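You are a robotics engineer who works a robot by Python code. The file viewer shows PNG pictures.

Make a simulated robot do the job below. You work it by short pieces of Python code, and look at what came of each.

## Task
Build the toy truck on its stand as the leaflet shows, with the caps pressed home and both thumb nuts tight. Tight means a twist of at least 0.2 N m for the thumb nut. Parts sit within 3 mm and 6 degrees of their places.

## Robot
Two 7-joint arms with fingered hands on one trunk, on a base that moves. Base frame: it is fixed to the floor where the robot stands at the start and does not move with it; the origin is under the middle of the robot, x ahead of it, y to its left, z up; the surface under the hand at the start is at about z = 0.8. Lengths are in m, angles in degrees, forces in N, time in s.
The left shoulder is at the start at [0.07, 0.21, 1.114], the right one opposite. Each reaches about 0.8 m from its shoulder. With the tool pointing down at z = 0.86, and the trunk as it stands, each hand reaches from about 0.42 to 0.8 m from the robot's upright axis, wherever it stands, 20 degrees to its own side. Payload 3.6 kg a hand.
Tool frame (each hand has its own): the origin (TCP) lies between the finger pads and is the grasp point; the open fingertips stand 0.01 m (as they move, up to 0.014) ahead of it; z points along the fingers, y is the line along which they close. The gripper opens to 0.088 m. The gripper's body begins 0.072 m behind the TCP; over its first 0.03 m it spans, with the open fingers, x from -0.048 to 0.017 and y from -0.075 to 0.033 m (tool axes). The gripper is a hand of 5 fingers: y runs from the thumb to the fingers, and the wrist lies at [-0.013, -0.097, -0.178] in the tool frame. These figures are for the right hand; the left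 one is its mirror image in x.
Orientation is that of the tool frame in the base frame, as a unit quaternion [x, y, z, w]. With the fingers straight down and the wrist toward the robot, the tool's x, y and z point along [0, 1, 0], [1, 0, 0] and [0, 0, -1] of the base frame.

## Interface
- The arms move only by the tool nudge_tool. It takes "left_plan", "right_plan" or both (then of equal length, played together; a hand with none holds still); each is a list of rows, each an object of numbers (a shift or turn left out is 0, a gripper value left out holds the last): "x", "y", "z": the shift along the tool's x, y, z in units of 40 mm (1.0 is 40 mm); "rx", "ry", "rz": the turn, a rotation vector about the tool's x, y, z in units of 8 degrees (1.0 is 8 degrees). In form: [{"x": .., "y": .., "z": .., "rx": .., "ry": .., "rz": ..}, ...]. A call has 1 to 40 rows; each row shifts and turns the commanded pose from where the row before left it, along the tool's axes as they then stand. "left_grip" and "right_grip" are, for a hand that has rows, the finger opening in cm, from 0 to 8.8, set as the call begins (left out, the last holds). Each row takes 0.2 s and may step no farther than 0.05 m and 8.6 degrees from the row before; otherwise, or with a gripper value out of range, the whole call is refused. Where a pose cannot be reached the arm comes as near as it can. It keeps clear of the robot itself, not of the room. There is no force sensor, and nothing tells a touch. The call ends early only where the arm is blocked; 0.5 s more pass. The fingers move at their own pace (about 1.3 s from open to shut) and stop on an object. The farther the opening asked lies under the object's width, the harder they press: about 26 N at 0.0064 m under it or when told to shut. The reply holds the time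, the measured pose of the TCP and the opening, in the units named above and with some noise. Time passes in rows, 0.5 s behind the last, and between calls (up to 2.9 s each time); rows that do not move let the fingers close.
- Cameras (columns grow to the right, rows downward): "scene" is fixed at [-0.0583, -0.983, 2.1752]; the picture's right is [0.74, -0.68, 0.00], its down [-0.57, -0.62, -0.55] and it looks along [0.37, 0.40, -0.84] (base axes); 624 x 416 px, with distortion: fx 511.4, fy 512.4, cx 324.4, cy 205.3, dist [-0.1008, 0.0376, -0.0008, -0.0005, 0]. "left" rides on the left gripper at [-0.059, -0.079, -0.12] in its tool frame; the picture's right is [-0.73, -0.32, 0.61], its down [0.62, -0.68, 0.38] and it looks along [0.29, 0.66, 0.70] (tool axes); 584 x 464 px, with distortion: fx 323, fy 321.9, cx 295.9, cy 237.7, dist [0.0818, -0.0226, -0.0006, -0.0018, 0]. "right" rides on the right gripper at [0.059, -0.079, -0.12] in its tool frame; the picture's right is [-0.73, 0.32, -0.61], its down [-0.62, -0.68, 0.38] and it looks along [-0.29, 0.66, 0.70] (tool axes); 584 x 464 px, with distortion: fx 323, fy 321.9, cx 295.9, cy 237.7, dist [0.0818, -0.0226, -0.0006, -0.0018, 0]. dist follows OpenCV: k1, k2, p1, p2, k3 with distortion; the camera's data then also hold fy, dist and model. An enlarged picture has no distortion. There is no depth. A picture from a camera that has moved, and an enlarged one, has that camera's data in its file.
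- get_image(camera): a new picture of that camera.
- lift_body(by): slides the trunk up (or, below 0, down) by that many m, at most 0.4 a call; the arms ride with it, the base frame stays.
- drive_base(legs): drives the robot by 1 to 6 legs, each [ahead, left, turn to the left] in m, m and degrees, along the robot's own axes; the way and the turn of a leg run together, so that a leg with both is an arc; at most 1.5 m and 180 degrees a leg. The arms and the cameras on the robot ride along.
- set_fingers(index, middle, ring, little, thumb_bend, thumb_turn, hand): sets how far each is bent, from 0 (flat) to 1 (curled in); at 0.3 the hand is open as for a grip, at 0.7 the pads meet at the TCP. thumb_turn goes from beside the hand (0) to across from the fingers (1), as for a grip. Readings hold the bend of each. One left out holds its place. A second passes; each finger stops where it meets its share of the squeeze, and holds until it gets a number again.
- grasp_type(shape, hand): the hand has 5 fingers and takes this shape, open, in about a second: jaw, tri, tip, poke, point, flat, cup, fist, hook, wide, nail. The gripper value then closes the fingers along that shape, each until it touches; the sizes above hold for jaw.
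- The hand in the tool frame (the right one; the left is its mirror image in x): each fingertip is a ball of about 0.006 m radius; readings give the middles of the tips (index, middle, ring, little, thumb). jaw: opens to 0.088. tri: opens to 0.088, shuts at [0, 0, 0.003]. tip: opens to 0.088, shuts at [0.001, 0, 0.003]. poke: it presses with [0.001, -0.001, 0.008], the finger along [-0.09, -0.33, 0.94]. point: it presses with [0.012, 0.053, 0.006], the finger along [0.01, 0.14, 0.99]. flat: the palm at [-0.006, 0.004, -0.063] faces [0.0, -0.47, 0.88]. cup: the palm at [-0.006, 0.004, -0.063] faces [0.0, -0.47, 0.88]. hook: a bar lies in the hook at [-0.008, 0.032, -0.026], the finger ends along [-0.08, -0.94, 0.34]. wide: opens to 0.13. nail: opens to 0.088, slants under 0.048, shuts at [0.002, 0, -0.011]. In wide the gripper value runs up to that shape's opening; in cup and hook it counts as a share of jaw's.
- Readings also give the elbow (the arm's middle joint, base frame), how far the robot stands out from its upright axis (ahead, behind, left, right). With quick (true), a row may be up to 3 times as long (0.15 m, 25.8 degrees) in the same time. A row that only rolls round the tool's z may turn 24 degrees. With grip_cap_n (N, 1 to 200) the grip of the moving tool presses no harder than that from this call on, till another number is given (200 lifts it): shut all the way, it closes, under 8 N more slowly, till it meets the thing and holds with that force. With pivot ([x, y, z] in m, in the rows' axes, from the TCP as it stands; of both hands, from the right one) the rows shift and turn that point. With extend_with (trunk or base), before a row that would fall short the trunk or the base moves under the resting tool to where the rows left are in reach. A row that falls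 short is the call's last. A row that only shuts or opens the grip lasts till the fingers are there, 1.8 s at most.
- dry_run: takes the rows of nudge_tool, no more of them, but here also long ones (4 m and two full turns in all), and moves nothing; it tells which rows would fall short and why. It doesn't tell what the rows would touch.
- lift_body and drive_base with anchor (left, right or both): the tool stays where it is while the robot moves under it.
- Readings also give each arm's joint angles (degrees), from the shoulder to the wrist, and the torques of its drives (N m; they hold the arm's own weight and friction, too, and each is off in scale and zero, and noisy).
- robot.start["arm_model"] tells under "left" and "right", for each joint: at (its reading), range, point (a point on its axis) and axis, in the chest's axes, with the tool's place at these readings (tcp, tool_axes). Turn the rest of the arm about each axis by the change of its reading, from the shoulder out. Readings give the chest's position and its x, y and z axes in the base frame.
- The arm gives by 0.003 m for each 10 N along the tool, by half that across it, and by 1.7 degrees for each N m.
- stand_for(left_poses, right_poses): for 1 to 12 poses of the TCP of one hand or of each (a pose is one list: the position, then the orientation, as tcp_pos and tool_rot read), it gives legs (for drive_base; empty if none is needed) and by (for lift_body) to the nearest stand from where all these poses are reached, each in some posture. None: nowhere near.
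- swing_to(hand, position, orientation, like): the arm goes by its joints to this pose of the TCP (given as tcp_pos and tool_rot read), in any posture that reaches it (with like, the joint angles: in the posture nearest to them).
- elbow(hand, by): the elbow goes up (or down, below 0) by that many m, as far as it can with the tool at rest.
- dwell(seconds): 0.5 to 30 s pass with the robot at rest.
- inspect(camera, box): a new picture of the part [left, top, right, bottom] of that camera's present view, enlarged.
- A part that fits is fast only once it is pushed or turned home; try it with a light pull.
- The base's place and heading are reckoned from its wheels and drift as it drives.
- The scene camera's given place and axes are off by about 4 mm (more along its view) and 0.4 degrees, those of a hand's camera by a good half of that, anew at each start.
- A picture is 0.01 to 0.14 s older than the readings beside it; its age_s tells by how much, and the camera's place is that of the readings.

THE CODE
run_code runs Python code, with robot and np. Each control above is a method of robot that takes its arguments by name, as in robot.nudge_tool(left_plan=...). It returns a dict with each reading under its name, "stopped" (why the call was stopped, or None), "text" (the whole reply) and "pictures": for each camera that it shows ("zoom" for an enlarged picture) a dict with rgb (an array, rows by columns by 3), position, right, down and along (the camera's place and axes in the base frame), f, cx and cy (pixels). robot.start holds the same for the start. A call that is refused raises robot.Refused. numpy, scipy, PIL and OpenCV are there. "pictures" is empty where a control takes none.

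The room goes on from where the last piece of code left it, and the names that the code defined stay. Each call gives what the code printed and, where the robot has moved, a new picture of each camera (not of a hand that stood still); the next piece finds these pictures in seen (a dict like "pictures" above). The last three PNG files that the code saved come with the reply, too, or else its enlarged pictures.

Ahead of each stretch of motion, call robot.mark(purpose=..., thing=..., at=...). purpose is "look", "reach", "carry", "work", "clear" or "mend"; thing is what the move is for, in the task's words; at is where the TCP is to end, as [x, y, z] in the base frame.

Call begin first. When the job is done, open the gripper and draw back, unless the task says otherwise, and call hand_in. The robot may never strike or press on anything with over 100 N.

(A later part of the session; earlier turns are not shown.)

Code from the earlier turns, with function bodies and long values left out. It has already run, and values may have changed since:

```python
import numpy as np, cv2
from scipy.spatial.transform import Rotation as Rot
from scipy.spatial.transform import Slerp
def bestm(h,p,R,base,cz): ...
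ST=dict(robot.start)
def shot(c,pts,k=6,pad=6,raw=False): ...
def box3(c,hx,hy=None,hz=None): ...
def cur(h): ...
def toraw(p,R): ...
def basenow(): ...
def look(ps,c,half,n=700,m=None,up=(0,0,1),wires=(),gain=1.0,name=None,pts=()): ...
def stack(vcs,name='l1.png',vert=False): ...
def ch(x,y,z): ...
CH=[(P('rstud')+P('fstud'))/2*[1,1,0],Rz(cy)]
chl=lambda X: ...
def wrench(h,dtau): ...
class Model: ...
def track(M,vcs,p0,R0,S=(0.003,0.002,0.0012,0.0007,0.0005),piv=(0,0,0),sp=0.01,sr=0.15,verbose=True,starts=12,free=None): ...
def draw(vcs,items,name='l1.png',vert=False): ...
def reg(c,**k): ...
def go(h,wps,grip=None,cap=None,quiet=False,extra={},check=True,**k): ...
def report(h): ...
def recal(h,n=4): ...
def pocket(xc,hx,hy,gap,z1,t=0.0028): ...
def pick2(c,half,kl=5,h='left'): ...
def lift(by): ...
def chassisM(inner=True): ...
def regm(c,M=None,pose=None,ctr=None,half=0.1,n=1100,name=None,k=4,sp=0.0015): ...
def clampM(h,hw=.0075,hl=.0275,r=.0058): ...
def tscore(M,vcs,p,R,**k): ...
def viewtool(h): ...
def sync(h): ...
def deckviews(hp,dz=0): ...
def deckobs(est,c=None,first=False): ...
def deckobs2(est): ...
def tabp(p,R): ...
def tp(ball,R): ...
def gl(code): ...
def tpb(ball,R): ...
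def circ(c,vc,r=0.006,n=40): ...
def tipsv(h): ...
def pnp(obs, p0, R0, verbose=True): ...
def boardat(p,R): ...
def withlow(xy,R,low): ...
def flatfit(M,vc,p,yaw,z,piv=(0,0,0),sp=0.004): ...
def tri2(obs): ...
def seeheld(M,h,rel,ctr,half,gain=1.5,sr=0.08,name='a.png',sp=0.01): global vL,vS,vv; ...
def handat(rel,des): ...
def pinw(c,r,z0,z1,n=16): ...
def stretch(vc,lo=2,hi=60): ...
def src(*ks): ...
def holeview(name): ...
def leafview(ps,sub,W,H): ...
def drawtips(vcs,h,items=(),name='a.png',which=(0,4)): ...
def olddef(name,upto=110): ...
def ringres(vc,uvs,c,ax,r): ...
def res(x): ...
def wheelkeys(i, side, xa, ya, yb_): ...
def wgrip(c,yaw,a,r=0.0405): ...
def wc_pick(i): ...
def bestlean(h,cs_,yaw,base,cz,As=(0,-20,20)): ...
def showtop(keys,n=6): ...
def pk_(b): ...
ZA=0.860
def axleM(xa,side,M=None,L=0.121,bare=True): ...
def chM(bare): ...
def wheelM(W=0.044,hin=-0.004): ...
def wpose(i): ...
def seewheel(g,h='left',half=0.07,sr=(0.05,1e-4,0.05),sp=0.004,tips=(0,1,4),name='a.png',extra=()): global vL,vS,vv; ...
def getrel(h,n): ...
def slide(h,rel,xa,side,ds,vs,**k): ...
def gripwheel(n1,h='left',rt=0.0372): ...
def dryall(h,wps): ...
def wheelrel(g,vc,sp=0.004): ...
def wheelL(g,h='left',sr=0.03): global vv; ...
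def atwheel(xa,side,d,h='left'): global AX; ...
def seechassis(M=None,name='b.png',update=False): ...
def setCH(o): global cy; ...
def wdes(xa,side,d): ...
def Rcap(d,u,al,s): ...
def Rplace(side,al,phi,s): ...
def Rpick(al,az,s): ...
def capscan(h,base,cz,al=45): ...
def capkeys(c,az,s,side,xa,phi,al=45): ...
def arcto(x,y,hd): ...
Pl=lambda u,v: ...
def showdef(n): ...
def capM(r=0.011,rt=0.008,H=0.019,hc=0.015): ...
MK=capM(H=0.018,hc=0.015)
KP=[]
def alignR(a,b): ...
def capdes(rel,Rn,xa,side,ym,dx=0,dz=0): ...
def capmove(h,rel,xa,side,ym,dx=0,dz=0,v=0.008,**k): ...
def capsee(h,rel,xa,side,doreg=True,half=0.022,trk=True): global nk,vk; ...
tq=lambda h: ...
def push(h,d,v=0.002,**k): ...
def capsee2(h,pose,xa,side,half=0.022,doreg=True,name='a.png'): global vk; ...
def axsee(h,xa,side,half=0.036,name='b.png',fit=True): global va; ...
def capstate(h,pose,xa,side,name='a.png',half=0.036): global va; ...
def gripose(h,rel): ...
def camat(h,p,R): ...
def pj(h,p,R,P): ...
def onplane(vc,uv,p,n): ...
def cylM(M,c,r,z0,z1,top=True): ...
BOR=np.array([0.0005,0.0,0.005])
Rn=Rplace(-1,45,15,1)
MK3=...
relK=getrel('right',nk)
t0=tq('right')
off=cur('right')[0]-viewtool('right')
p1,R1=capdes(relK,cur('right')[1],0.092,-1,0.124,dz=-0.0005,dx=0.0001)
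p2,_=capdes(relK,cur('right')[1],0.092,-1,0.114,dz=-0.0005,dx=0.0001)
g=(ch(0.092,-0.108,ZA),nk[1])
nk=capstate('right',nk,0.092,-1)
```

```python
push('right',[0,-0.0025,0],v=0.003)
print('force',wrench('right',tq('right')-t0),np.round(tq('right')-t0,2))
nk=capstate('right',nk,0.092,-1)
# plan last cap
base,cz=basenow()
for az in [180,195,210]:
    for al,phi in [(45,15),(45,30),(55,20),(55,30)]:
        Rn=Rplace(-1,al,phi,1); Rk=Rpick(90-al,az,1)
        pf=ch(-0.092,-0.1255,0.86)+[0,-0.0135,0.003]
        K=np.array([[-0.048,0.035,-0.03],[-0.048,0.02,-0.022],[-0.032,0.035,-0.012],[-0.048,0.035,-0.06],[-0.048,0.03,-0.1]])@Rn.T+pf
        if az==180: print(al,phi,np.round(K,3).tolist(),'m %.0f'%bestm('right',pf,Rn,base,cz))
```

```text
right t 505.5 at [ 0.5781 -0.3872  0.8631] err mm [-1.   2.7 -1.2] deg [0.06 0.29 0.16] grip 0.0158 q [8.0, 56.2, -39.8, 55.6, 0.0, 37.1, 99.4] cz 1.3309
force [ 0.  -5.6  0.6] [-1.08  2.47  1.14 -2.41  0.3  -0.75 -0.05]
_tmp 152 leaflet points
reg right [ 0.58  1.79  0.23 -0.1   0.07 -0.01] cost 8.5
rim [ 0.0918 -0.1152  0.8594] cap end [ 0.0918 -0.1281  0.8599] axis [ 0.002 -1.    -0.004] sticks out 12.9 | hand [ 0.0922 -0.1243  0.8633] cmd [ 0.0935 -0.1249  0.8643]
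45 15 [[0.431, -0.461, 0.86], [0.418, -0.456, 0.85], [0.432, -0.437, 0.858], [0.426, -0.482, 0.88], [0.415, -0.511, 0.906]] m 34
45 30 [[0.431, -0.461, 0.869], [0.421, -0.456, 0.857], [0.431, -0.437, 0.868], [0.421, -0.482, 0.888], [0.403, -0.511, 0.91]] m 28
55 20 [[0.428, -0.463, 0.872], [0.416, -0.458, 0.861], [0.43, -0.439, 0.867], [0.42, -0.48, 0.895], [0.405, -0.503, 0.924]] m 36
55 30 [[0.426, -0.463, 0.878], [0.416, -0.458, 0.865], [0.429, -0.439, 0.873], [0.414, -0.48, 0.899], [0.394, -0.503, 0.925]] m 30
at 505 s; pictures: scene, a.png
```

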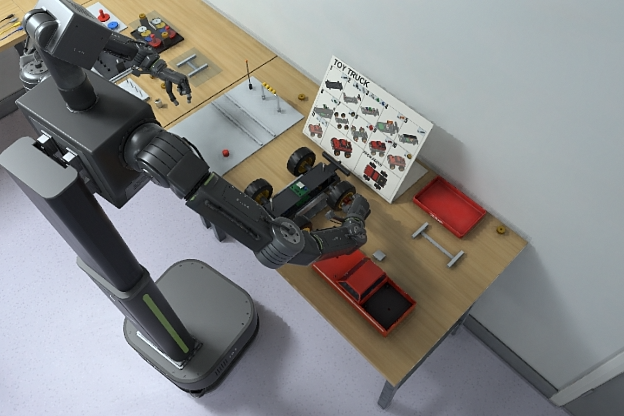

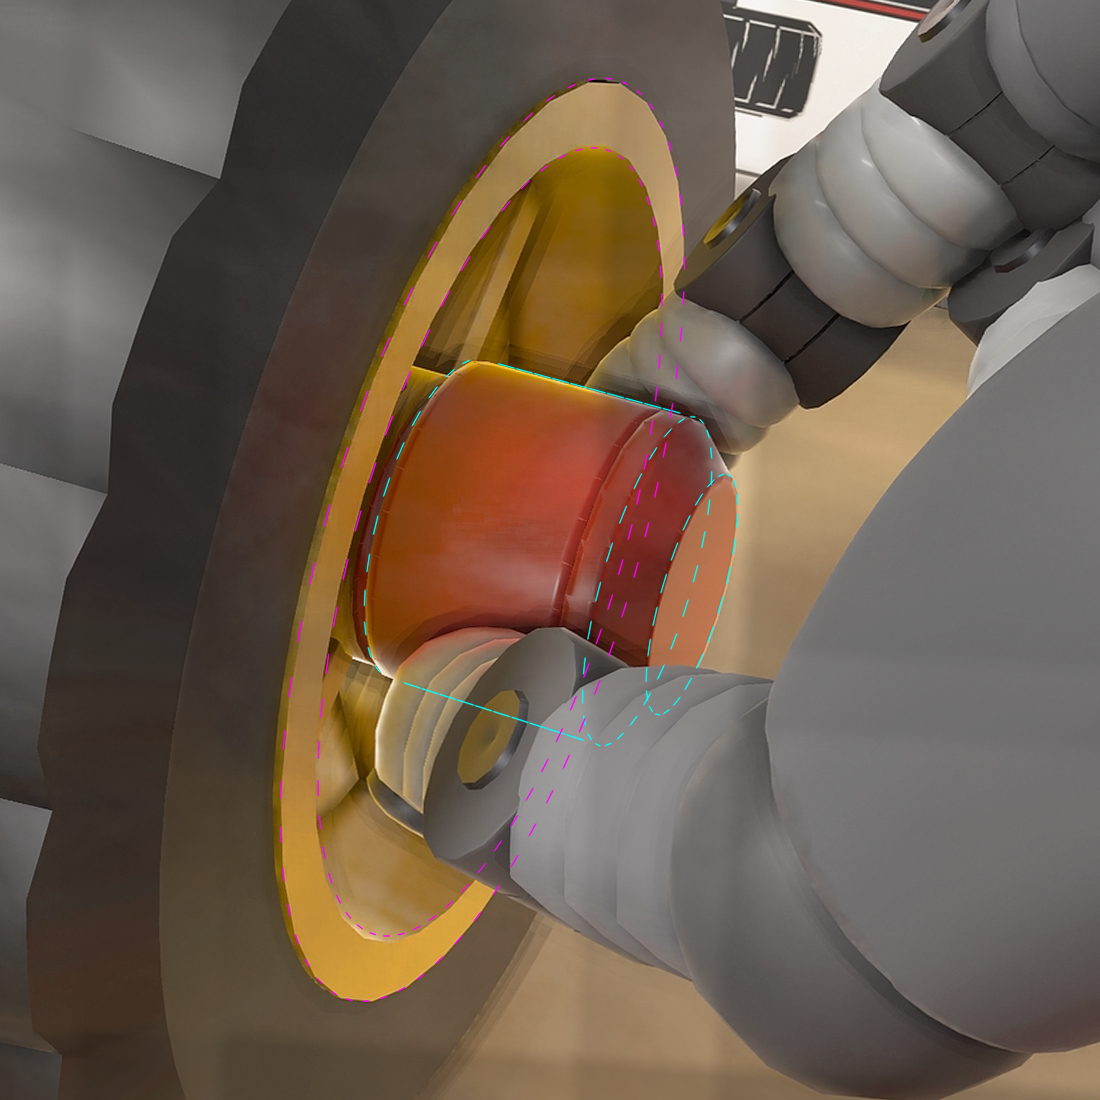

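```python
Rk=Rpick(45,195,1); pk=np.r_[KP[2][:2],0.8133]-Rk@BOR+[0.001,0.001,0.002]
robot.mark(purpose='clear',thing='third red cap',at=[float(v) for v in toraw(cur('right')[0]+[0,-0.025,0.1],cur('right')[1])[0]])
push('right',[0,0.003,0],v=0.003,grip=0.031,cap=200)
nk=capstate('right',nk,0.092,-1,name='b.png')
p0,R0=cur('right'); Sx=Slerp([0,1],Rot.from_matrix([R0,Rk]))
hov=pk+[-0.010,-0.003,0.024]
wps=[(p0+[0,-0.024,0.004],R0,0.012),(p0+[-0.01,-0.02,0.11],R0,0.035),(np.array([0.53,-0.25,0.995]),Sx(0.25).as_matrix(),0.045),(np.array([0.46,-0.02,0.96]),Sx(0.8).as_matrix(),0.045),(hov+[-0.003,-0.003,0.025],Rk,0.035),(hov,Rk,0.02)]
if dryall('right',wps+[(pk,Rk)]):
    robot.mark(purpose='reach',thing='fourth red cap',at=[float(v) for v in toraw(pk,Rk)[0]])
    go('right',wps,grip=0.034)
    print('viewtool',viewtool('right'),cur('right')[0],ST['right_fingertips'])
    X=KP[2]+[0,0,0.02]
    reg('left')
    a,b=pick2(X,0.05,kl=4,h='right'); vv=[look(a,X,0.05,750,gain=1.4),look(shot('left',box3(X,0.05),k=5),X,0.05,750,gain=1.4)]
    T=drawtips(vv,'right',[(MK,KP[2],np.eye(3))])
```

```text
right t 507.2 at [ 0.578  -0.387   0.8615] err mm [-1.1 -0.1 -2.8] deg [ 0.06  0.39 -0.06] grip 0.0321 q [7.9, 56.3, -39.7, 55.9, 0.0, 36.7, 99.5] cz 1.3308
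_tmp 153 leaflet points
reg right [ 0.82  0.75 -1.25 -0.02 -0.01 -0.01] cost 5.2
rim [ 0.0916 -0.115   0.8593] cap end [ 0.0917 -0.1279  0.8598] axis [ 0.004 -1.    -0.003] sticks out 12.9 | hand [ 0.0921 -0.1251  0.8631] cmd [ 0.0935 -0.1219  0.8643]
25 rows: every row is in reach | right fingertips at the last pose, as now bent (base frame): [[0.428, 0.083, 0.816], [0.41, 0.054, 0.851], [0.415, 0.052, 0.866], [0.417, 0.051, 0.877], [0.438, 0.041, 0.816]]
right t 513.5 at [0.4209 0.0594 0.8422] err mm [-0.2 -0.8 -1. ] deg [ 0.14  0.26 -0.36] grip 0.0346 q [37.6, 25.9, -96.2, 94.8, -20.1, -32.0, 14.1] cz 1.3314
viewtool [0.4192 0.0582 0.8429] [0.4211 0.0603 0.8432] [[0.0, 0.0234, 0.0027], [-0.0066, -0.0023, -0.0391], [-0.0213, -0.0064, -0.0467], [-0.0299, -0.0062, -0.052], [0.0, -0.0238, 0.0022]]
_tmp 210 leaflet points
reg left [-0.09  1.42 -0.95 -0.07  0.07 -0.01] cost 10.4
at 513 s; pictures: scene, right, b.png, a.png
```

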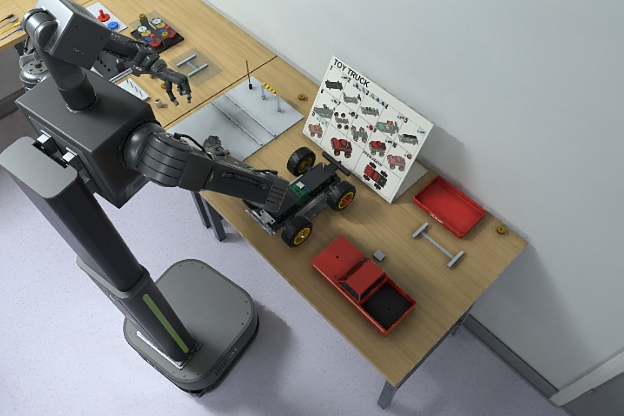

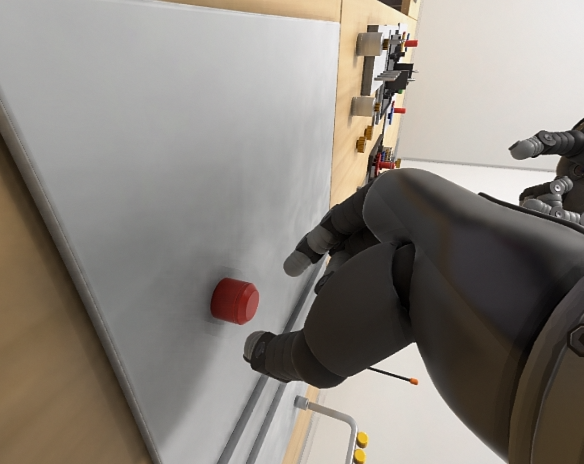

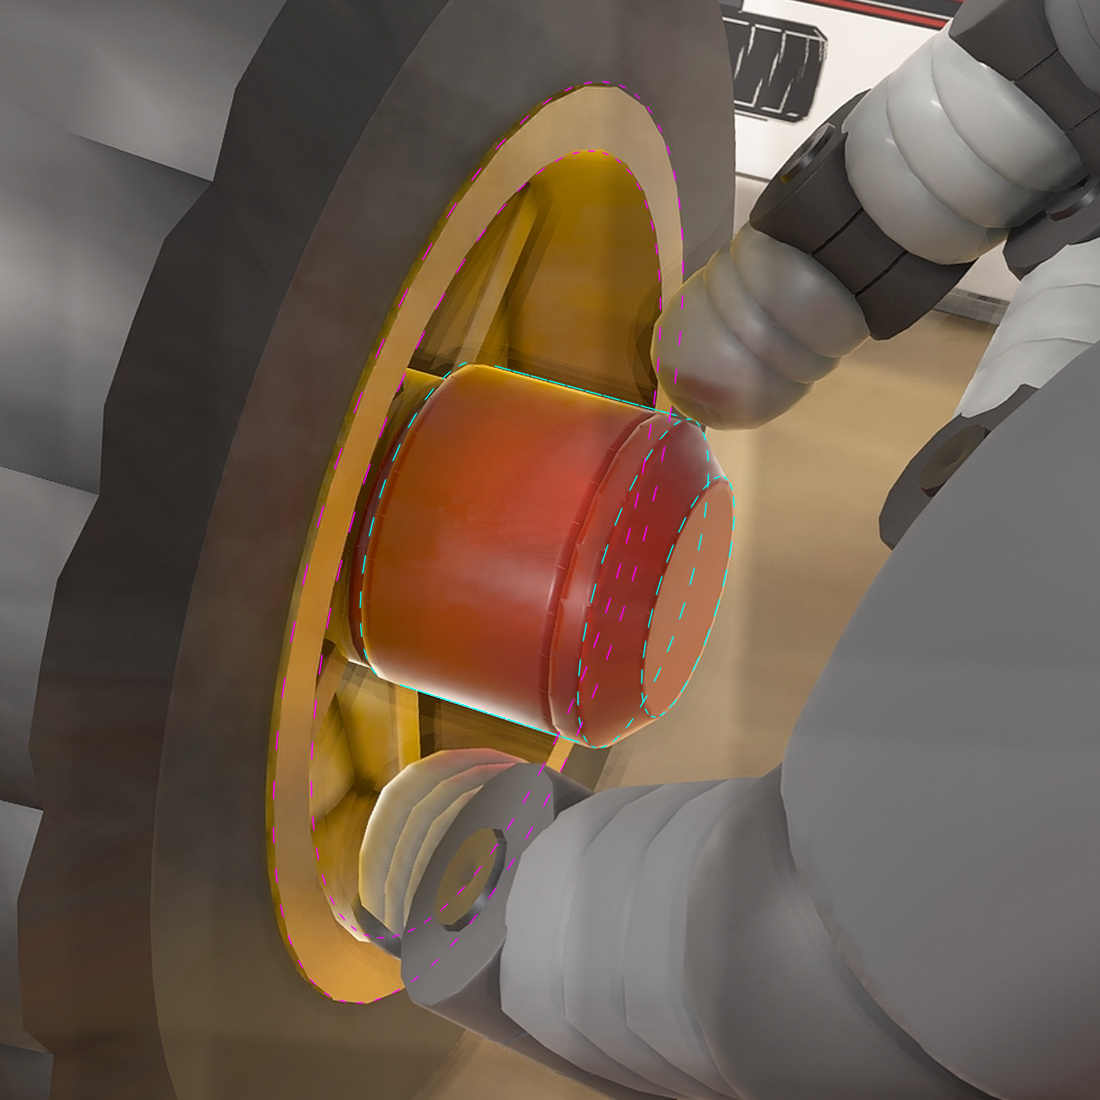

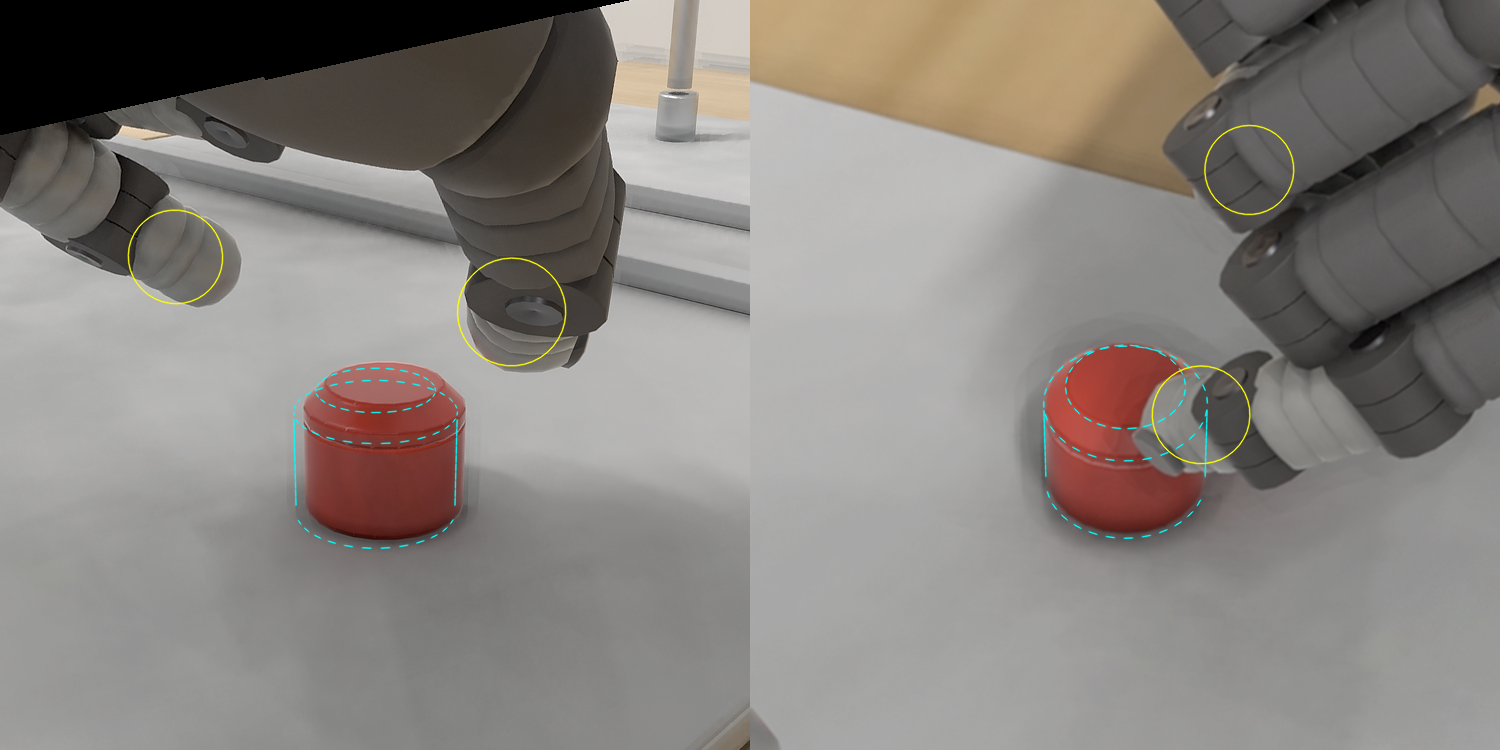

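```python
off=cur('right')[0]-viewtool('right')
pk=np.r_[KP[2][:2],0.8127]-Rk@BOR+off
go('right',[(pk+[-0.003,-0.001,0.008],Rk,0.01),(pk,Rk,0.006)])
print('viewtool',viewtool('right'),cur('right')[0]); reg('left')
X=KP[2]+[0,0,0.012]
vv=[look(shot('right',box3(X,0.035),k=4),X,0.04,750,gain=1.4),look(shot('left',box3(X,0.04),k=5),X,0.04,750,gain=1.4)]
T=drawtips(vv,'right',[(MK,KP[2],np.eye(3))]); print(T[[0,4]].mean(0)-KP[2],ST['right_fingertips'])
```

```text
right t 515.0 at [0.4315 0.0639 0.8159] err mm [-0.4 -0.4 -1. ] deg [-0.12  0.18  0.28] grip 0.0346 q [35.4, 23.1, -94.3, 86.4, -23.2, -26.3, 15.6] cz 1.3314
viewtool [0.4311 0.0632 0.8159] [0.4319 0.0643 0.8169]
_tmp 212 leaflet points
reg left [-0.06  1.43 -0.93 -0.08  0.07 -0.01] cost 10.4
[-0.0003  0.0003  0.0095] [[0.0, 0.0234, 0.0027], [-0.0066, -0.0023, -0.0391], [-0.0213, -0.0064, -0.0467], [-0.0299, -0.0062, -0.052], [0.0, -0.0238, 0.0022]]
at 515 s; pictures: scene, right, a.png
```

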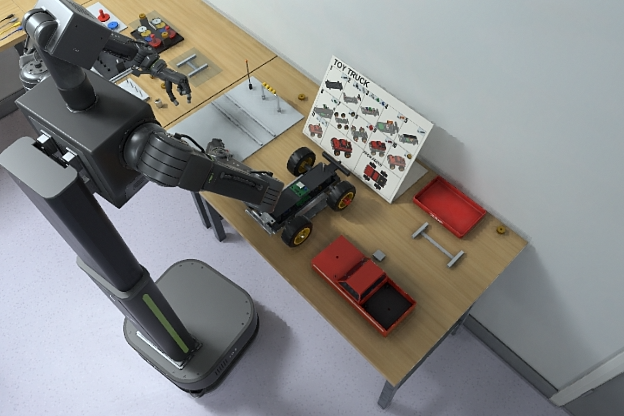

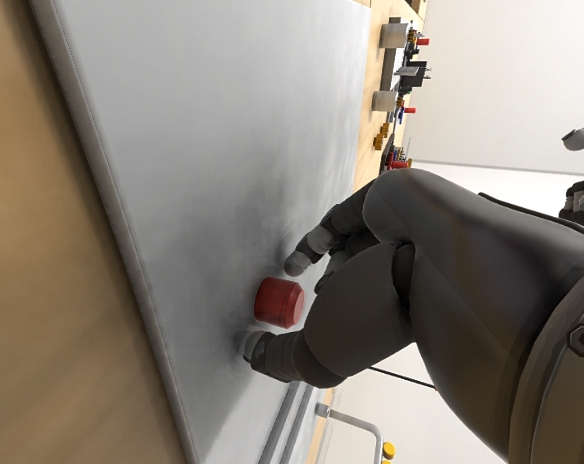

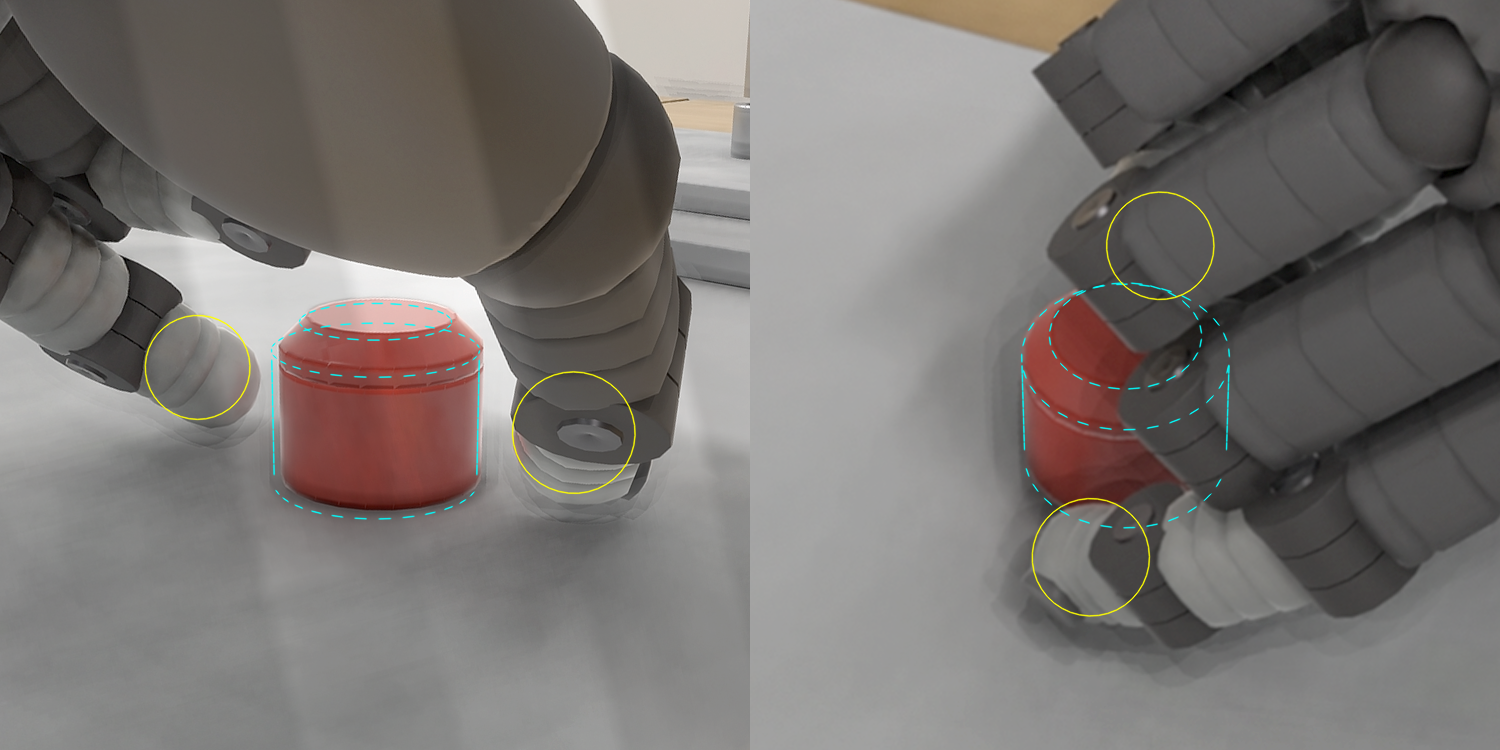

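```python
p0,R0=cur('right')
go('right',[(p0+[0.001,0.0003,0.0003],R0,0.001)],grip=0.0,cap=14,check=False,win=0.1)
print(ST['right_fingertips'])
vv=[look(shot('right',box3(X,0.03),k=5),X,0.03,750,gain=1.4),look(shot('left',box3(X,0.03),k=5),X,0.03,750,gain=1.4)]
T=drawtips(vv,'right',[(MK,KP[2],np.eye(3))],'b.png')
assert 0.013<ST['right_grip_width']<0.021
relK=(np.array([0.0071,-0.0012,0.0116]),Rk.T@np.eye(3))
Rn=Rplace(-1,45,25,1)
pf,Rf=capdes(relK,Rn,-0.092,-1,0.126)
p0,R0=cur('right'); Sx=Slerp([0,1],Rot.from_matrix([R0,Rf]))
pm=np.array([0.45,-0.29,0.99])
wps=[(p0+[0,0,0.02],R0,0.01),(np.array([0.45,-0.0,0.93]),Sx(0.15).as_matrix(),0.035),(np.array([0.46,-0.14,0.985]),Sx(0.55).as_matrix(),0.04),(pm,Rf,0.04)]
rest=[(pf+[0.005,-0.022,0.10],Rf,0.04),(pf+[0,-0.012,0.012],Rf,0.025),(pf,Rf,0.008)]
if dryall('right',wps+rest+[(pf+[0,0.025,0],Rf)]):
    robot.mark(purpose='carry',thing='fourth red cap',at=[float(v) for v in toraw(*capdes(relK,Rn,-0.092,-1,0.109))[0]])
    go('right',wps)
    reg('right'); reg('left'); print('viewtool',viewtool('right'),cur('right')[0])
    g=gripose('right',relK); Xc=g[0]+g[1][:,2]*0.008
    a,b=pick2(Xc,0.025,kl=6,h='right'); c=shot('left',box3(Xc,0.025),k=6)
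    vk=[look(a,Xc,0.018,520,gain=1.3),look(c,Xc,0.018,520,gain=1.6),look(b,Xc,0.018,520,gain=1.6)]
    nk=track(MK3,vk[:2],*g,piv=(0,0,0.005),sr=0.05,sp=0.002,starts=14,S=(0.002,0.0012,0.0007,0.0005,0.0003))
    draw(vk,[(MK3,*nk)],'a.png'); print(getrel('right',nk)[0],CH[1].T@nk[1][:,2])
```

```text
right t 516.4 at [0.4317 0.0636 0.8155] err mm [-1.2 -1.  -1.7] deg [-0.12  0.18  0.28] grip 0.0193 q [35.5, 23.1, -94.3, 86.3, -23.1, -26.2, 15.6] cz 1.3314
[[-0.0001, 0.0141, 0.0032], [-0.0072, -0.0031, -0.0415], [-0.0209, -0.006, -0.0491], [-0.0297, -0.0065, -0.0542], [-0.0004, -0.0155, 0.0018]]
30 rows: every row is in reach | right fingertips at the last pose, as now bent (base frame): [[0.403, -0.38, 0.867], [0.377, -0.417, 0.885], [0.376, -0.432, 0.879], [0.377, -0.442, 0.876], [0.377, -0.381, 0.856]]
right t 521.1 at [ 0.4506 -0.2903  0.9893] err mm [ 0.6 -0.4 -0.7] deg [0.01 0.12 0.01] grip 0.0181 q [-48.8, 50.4, 12.1, 115.9, -9.0, 12.4, 92.3] cz 1.3315
_tmp 144 leaflet points
reg right [ 1.25  0.2  -0.85 -0.01  0.13  0.05] cost 7.4
_tmp 226 leaflet points
reg left [-0.33  0.6  -0.07 -0.09  0.02 -0.01] cost 5.8
viewtool [ 0.45   -0.2939  0.9881] [ 0.45 -0.29  0.99]
track dp [ 0.7 -3.1  0.3] +- [0.2 0.2 0.2] drot [-0.4 -0.   2.3] +- [1.  5.7 1. ] score [0.56 0.61]
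[ 0.0049 -0.0007  0.0094] [ 0.0406 -0.9992  0.0071]
at 521 s; pictures: scene, right, b.png, a.png
```

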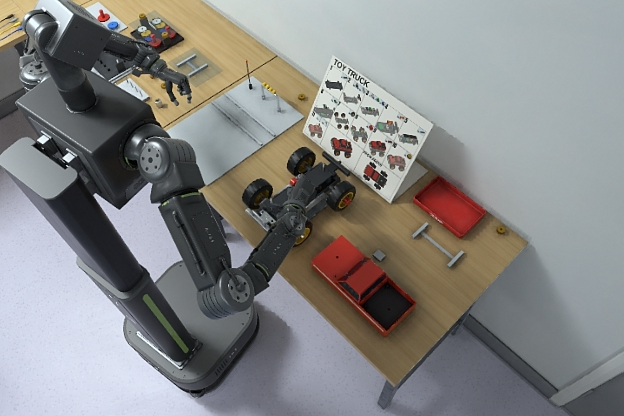

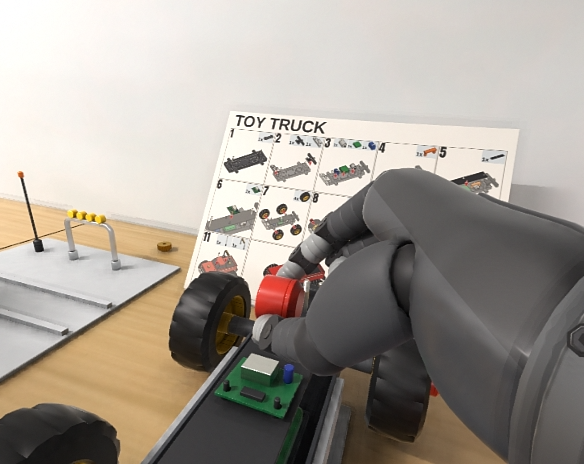

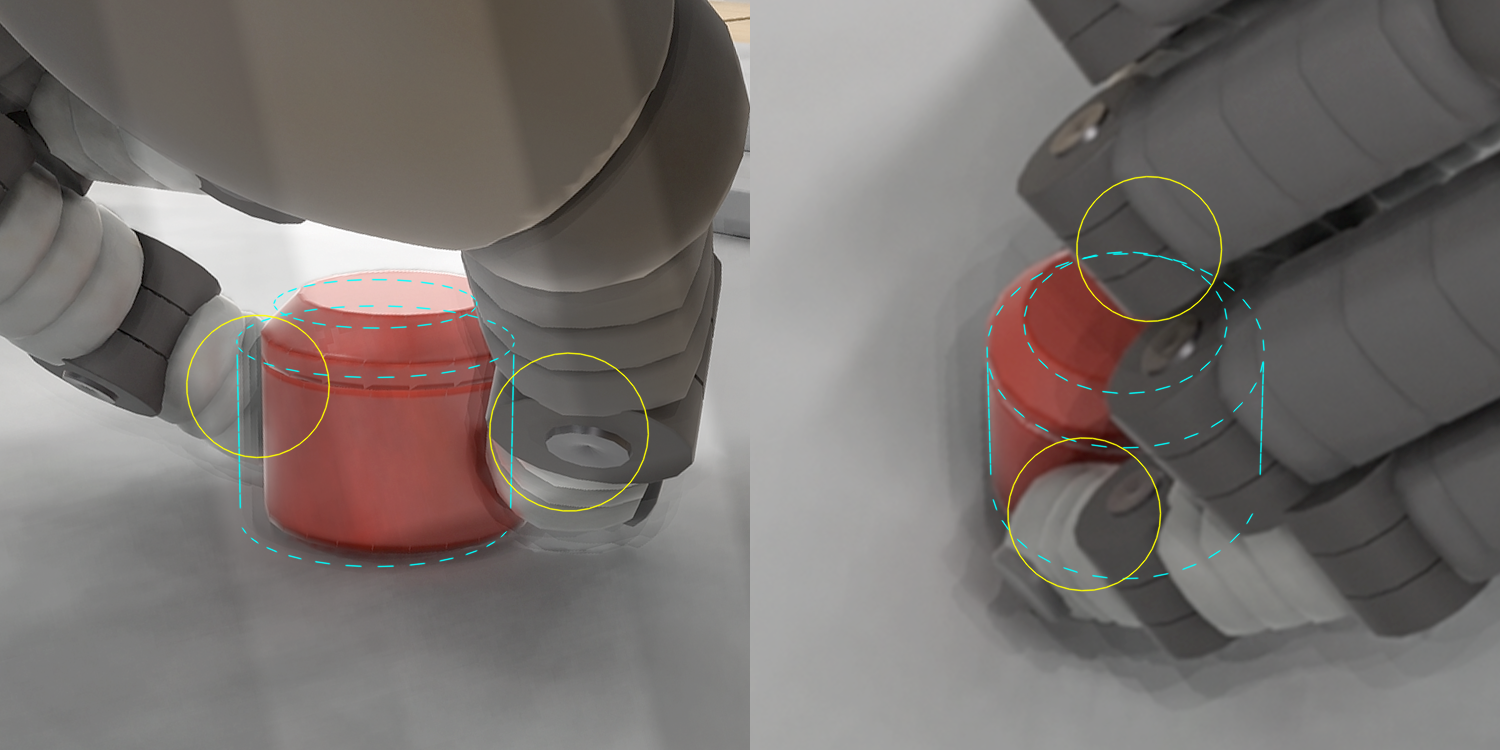

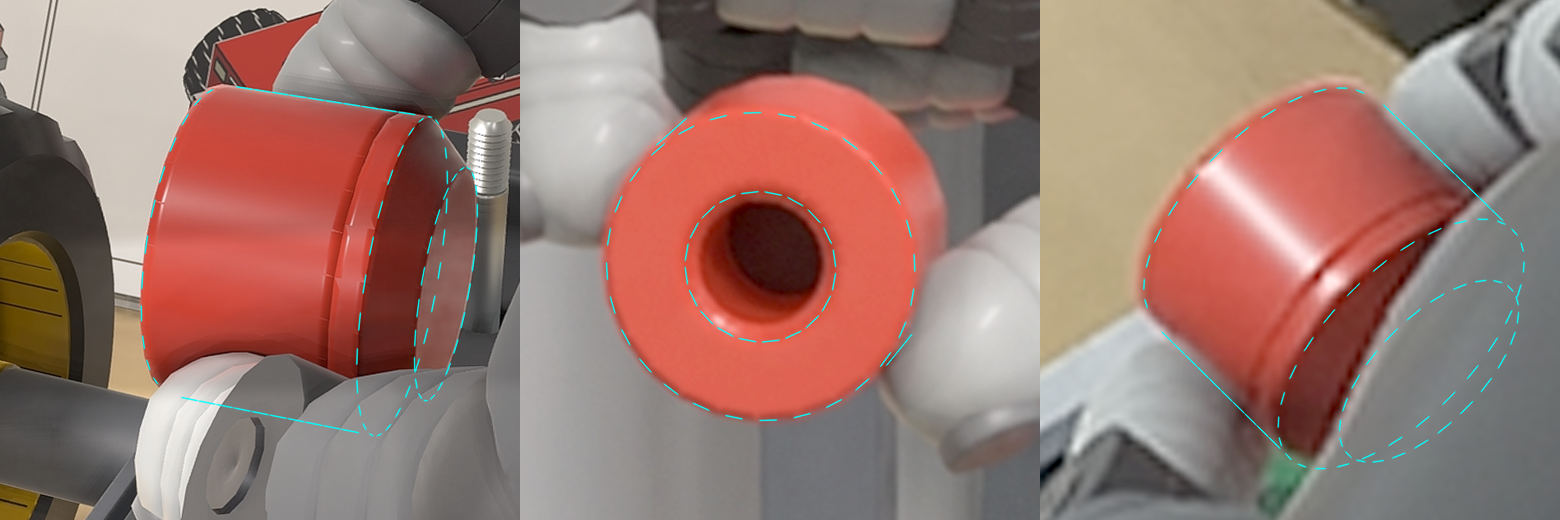

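```python
relK=getrel('right',nk)
off=cur('right')[0]-viewtool('right')
pf,Rf=capdes(relK,Rn,-0.092,-1,0.125,dz=-0.0005); pf=pf+off*[1,0.7,1]
K=np.array([[-0.048,0.035,-0.03],[-0.048,0.02,-0.022],[-0.032,0.035,-0.012]])@Rf.T+pf; print(K)
go('right',[(pf+[0.005,-0.02,0.10],Rf,0.04),(pf+[0,-0.011,0.014],Rf,0.025),(pf+[0,-0.004,0.001],Rf,0.008),(pf,Rf,0.005)])
nk=capsee('right',relK,-0.092,-1)
axsee('right',-0.092,-1)
```

```text
[[ 0.4283 -0.456   0.8678]
 [ 0.4172 -0.4499  0.8564]
 [ 0.4295 -0.4319  0.8667]]
right t 524.8 at [ 0.3926 -0.4001  0.864 ] err mm [-0.1 -0.3 -1. ] deg [-0.12  0.08  0.06] grip 0.0162 q [-42.2, 41.0, 8.0, 79.8, -9.6, 44.0, 83.2] cz 1.3315
_tmp 203 leaflet points
reg right [-0.32  0.4  -0.55 -0.02 -0.01 -0.04] cost 1.9
by grip [-0.0927 -0.1249  0.8615] [-0. -1. -0.]
track dp [-0.3  0.5 -0.3] +- [0.6 0.3 0.4] drot [ 1.8  0.  -3.7] +- [1.5 5.7 1.4] score [0.49]
tracked [-0.0925 -0.1244  0.8615] [-0.064 -0.997 -0.031]
track dp [-0.  -0.9 -0.3] +- [0.6 0.3 0.4] drot [-0.  -0.  -0.1] +- [0.3 1.1 0.3] score [0.69]
rim centre [-0.0921 -0.1154  0.8594]
at 525 s; pictures: scene, right, a.png, b.png
```

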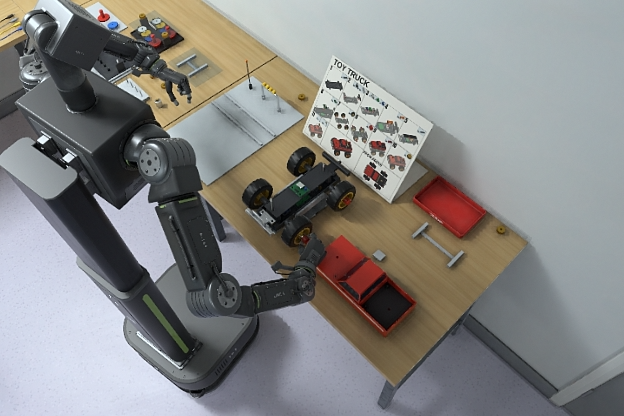

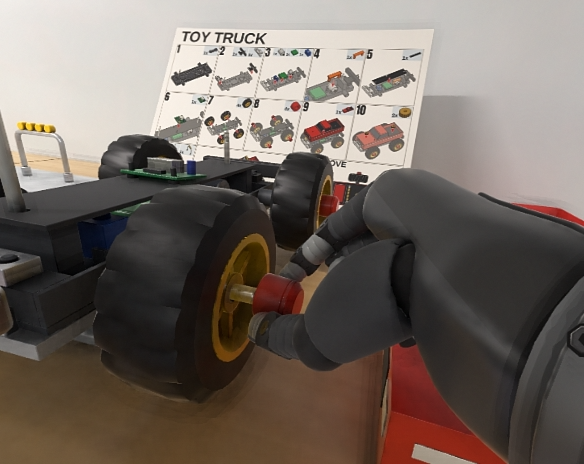

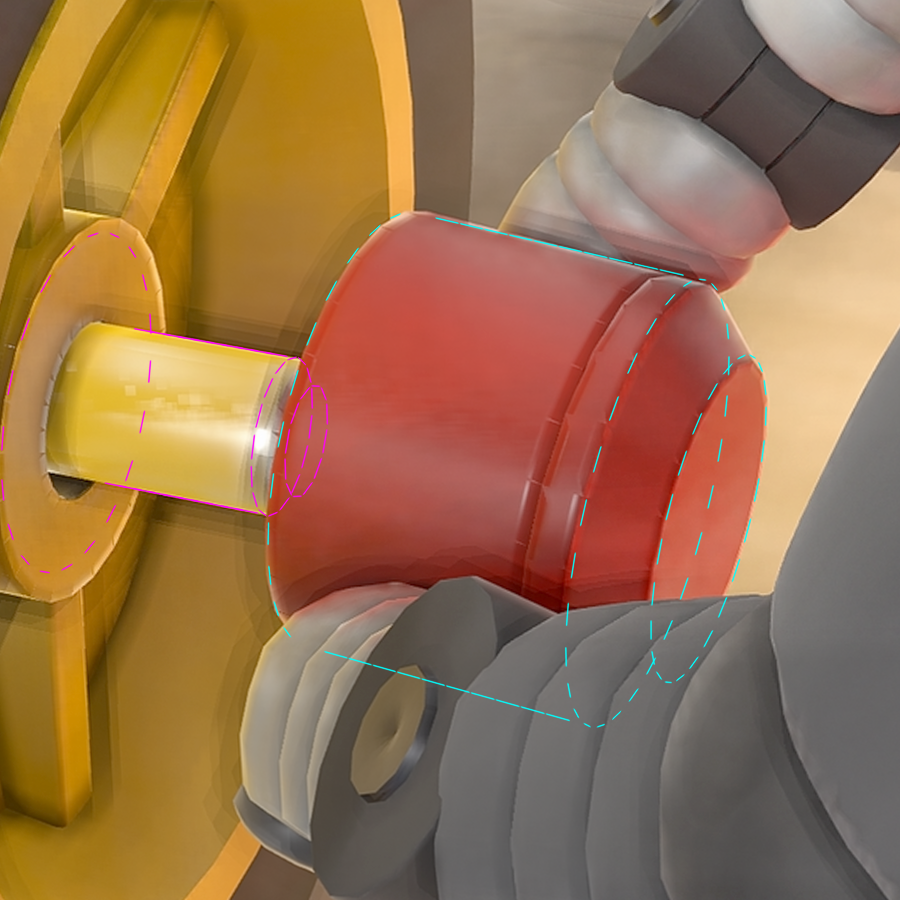

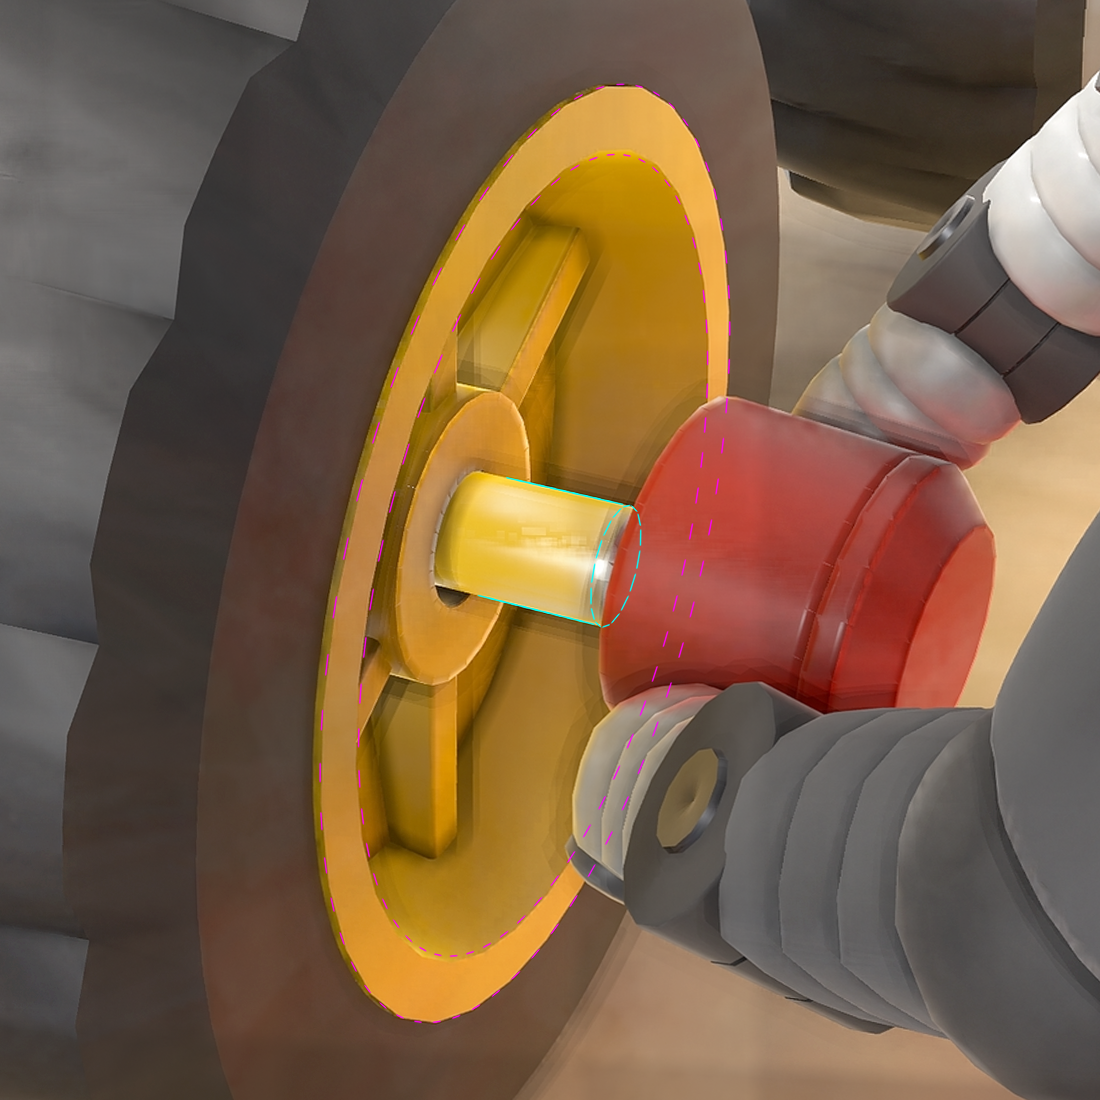

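```python
Xc=nk[0]+nk[1][:,2]*0.006
a,b=pick2(Xc,0.025,kl=6,h='right'); vk=[look(a,Xc,0.02,750,gain=1.3),look(b,Xc,0.02,750,gain=1.6)]
n2=track(MK3,vk,*nk,piv=(0,0,0.005),sr=0.05,sp=0.001,starts=14,S=(0.0012,0.0007,0.0005,0.0003))
MA=Model().tube((-0.092,-0.111,ZA),(-0.092,-0.119,ZA),0.004,10).ring((-0.092,-0.1197,ZA),0.004,1,-1,16,True)
draw(vk,[(MK3,*n2),(MA,*CH)],'a.png'); print(np.round(chl(n2[0]),4),CH[1].T@n2[1][:,2],getrel('right',n2)[0],ST['right_fingertips'])
```

```text
track dp [-1.2  0.1  0.8] +- [0.3 0.2 0.3] drot [ 1.  -0.1  0.3] +- [1.2 5.7 1.2] score [0.45 0.47]
[-0.0937 -0.1243  0.8624] [-0.0594 -0.9971 -0.048 ] [ 0.0062 -0.0012  0.0089] [[-0.0001, 0.0141, 0.0032], [-0.0072, -0.002, -0.0492], [-0.0206, -0.0044, -0.0549], [-0.0316, -0.0058, -0.059], [0.0024, -0.015, 0.0031]]
at 525 s; pictures: a.png
```

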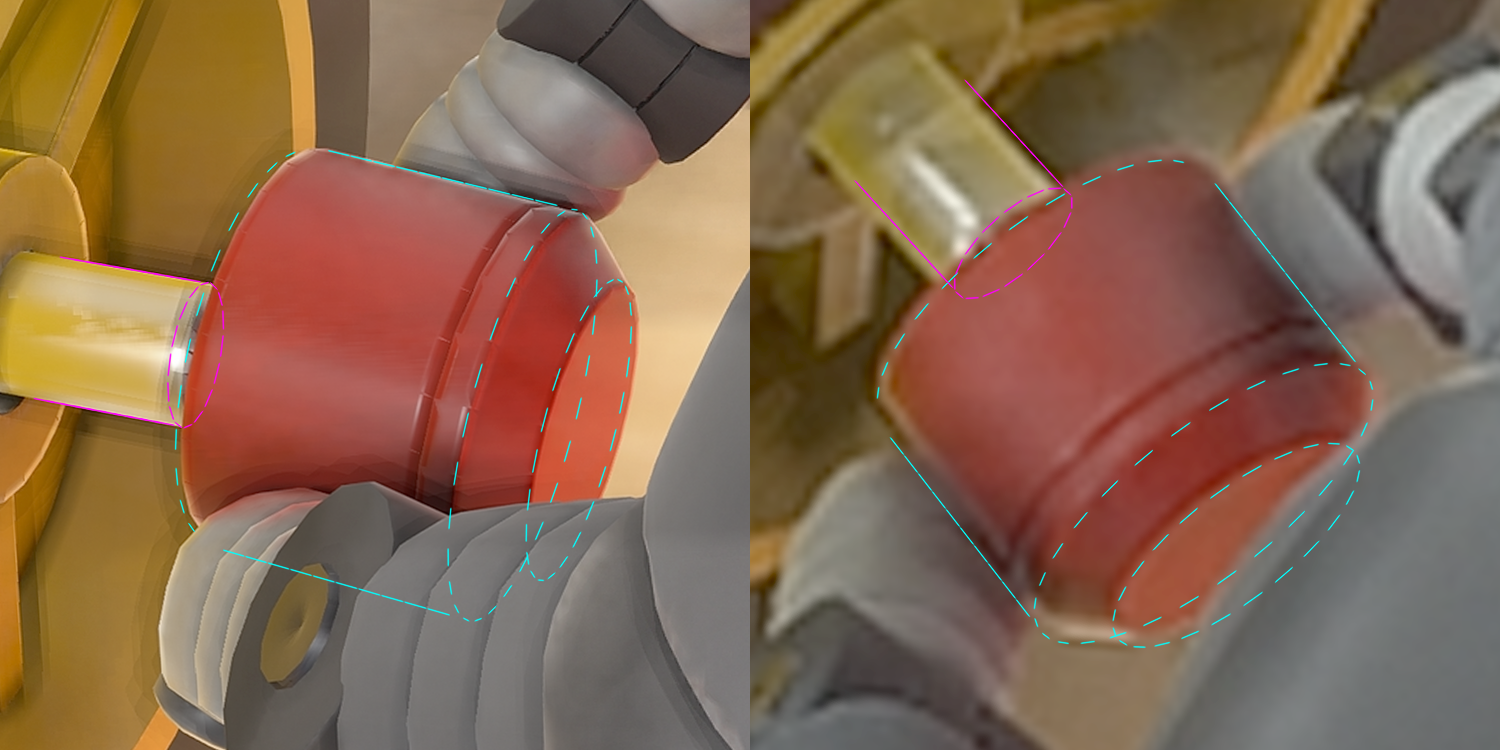

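```python
relK=getrel('right',n2)
t0=tq('right')
robot.mark(purpose='work',thing='fourth red cap onto the front axle',at=[float(v) for v in toraw(*capdes(relK,Rn,-0.092,-1,0.109))[0]])
off=cur('right')[0]-viewtool('right')
p1,R1=capdes(relK,cur('right')[1],-0.092,-1,0.124,dz=-0.0000,dx=-0.0007); p2,_=capdes(relK,cur('right')[1],-0.092,-1,0.116,dz=-0.0000,dx=-0.0007)
go('right',[(p1+off,R1,0.0015,2),(p2+off,R1,0.003)],win=1.0)
print('force',wrench('right',tq('right')-t0),np.round(tq('right')-t0,2),ST['right_fingertips'])
nk=capsee('right',relK,-0.092,-1)
```

```text
right t 526.4 at [ 0.3951 -0.3937  0.8641] err mm [ 0.8 -2.3  0.5] deg [-0.1   0.08  0.07] grip 0.0177 q [-42.0, 43.0, 6.7, 81.0, -11.3, 42.9, 82.6] cz 1.3307
force [ 2.   2.4 -1. ] [ 1.45  0.26 -0.51  0.51 -0.08  0.11  0.02] [[-0.0001, 0.0141, 0.0032], [-0.0072, -0.002, -0.0492], [-0.0206, -0.0044, -0.0549], [-0.0316, -0.0058, -0.059], [-0.0011, -0.0155, 0.0016]]
_tmp 199 leaflet points
reg right [ 0.58  1.15 -1.27 -0.04  0.02  0.03] cost 6.7
by grip [-0.0924 -0.1174  0.8607] [-0. -1. -0.]
track dp [-0.1 -0.1 -0.2] +- [0.7 0.3 0.4] drot [0.9 0.  3. ] +- [1.6 5.7 1.6] score [0.34]
tracked [-0.093  -0.1174  0.8607] [ 0.053 -0.998 -0.015]
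at 526 s; pictures: scene, right, a.png
```

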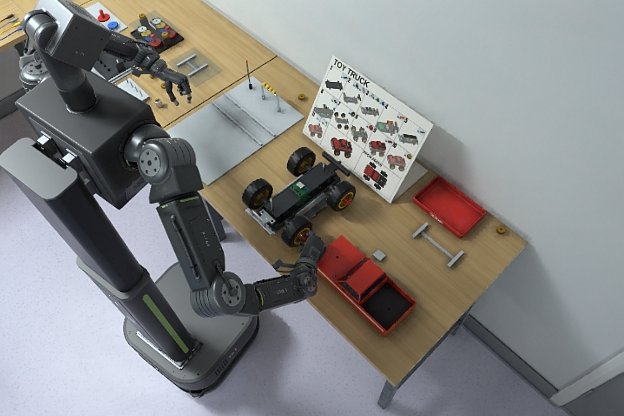

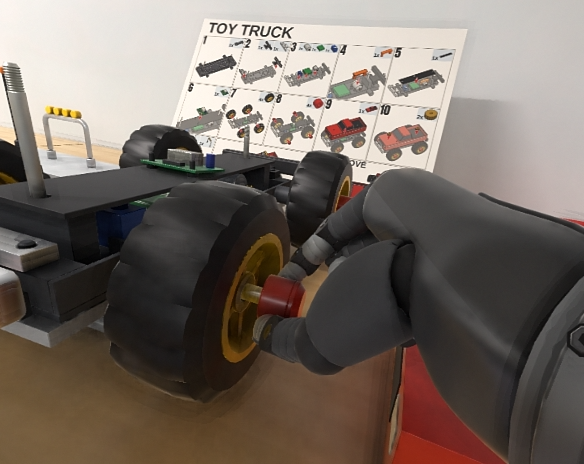

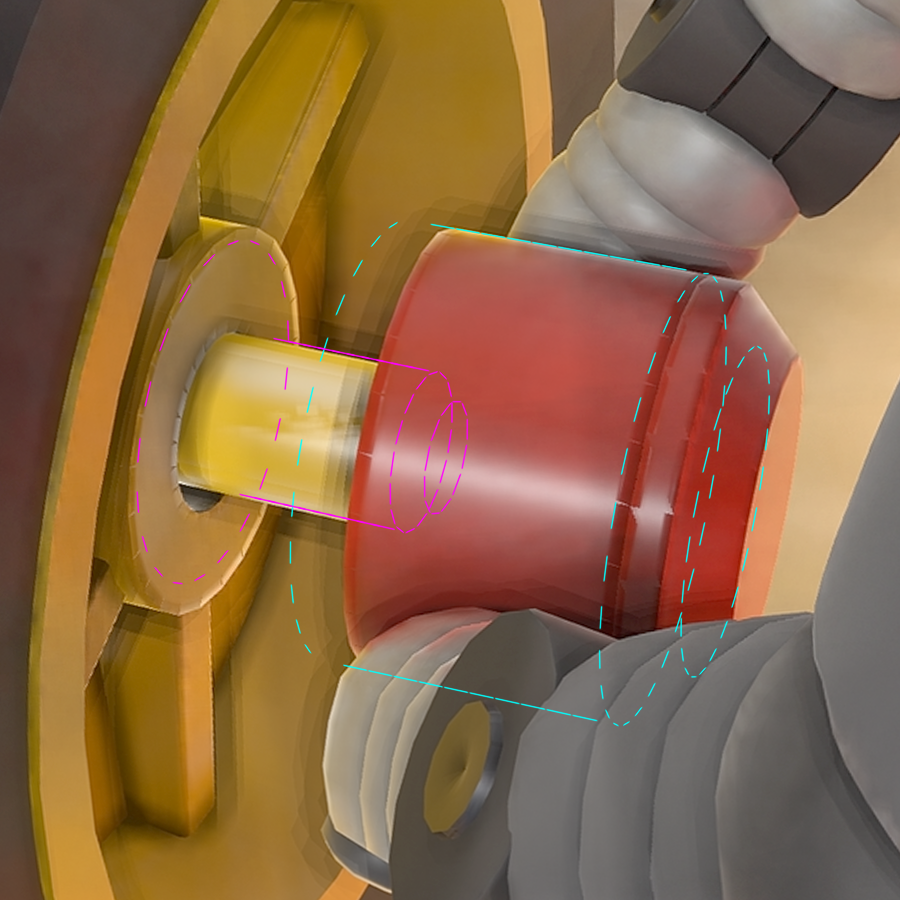

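```python
g=(nk[0]+CH[1]@np.array([0,-0.0025,0]),nk[1])
Xc=g[0]+g[1][:,2]*0.004
a,b=pick2(Xc,0.025,kl=6,h='right'); vk=[look(a,Xc,0.02,750,gain=1.3),look(b,Xc,0.02,750,gain=1.6)]
n2=track(MK3,vk,*g,piv=(0,0,0.005),sr=0.08,sp=0.001,starts=24,S=(0.002,0.0012,0.0007,0.0005,0.0003))
draw(vk,[(MK3,*n2),(MA,*CH)],'a.png'); print(np.round(chl(n2[0]),4),CH[1].T@n2[1][:,2],getrel('right',n2)[0],ST['right_fingertips'])
stack([dict(v,im=v['rgb']) for v in vk],'b.png')
```

```text
track dp [ 0.2  0.5 -0.1] +- [0.3 0.3 0.3] drot [0.9 0.  2.9] +- [1.7 9.1 1.4] score [0.5  0.39]
[-0.093  -0.1194  0.8606] [ 0.1028 -0.9942 -0.0302] [ 0.0048 -0.0019  0.0074] [[-0.0001, 0.0141, 0.0032], [-0.0072, -0.002, -0.0492], [-0.0206, -0.0044, -0.0549], [-0.0316, -0.0058, -0.059], [-0.0011, -0.0155, 0.0016]]
at 526 s; pictures: a.png, b.png
```

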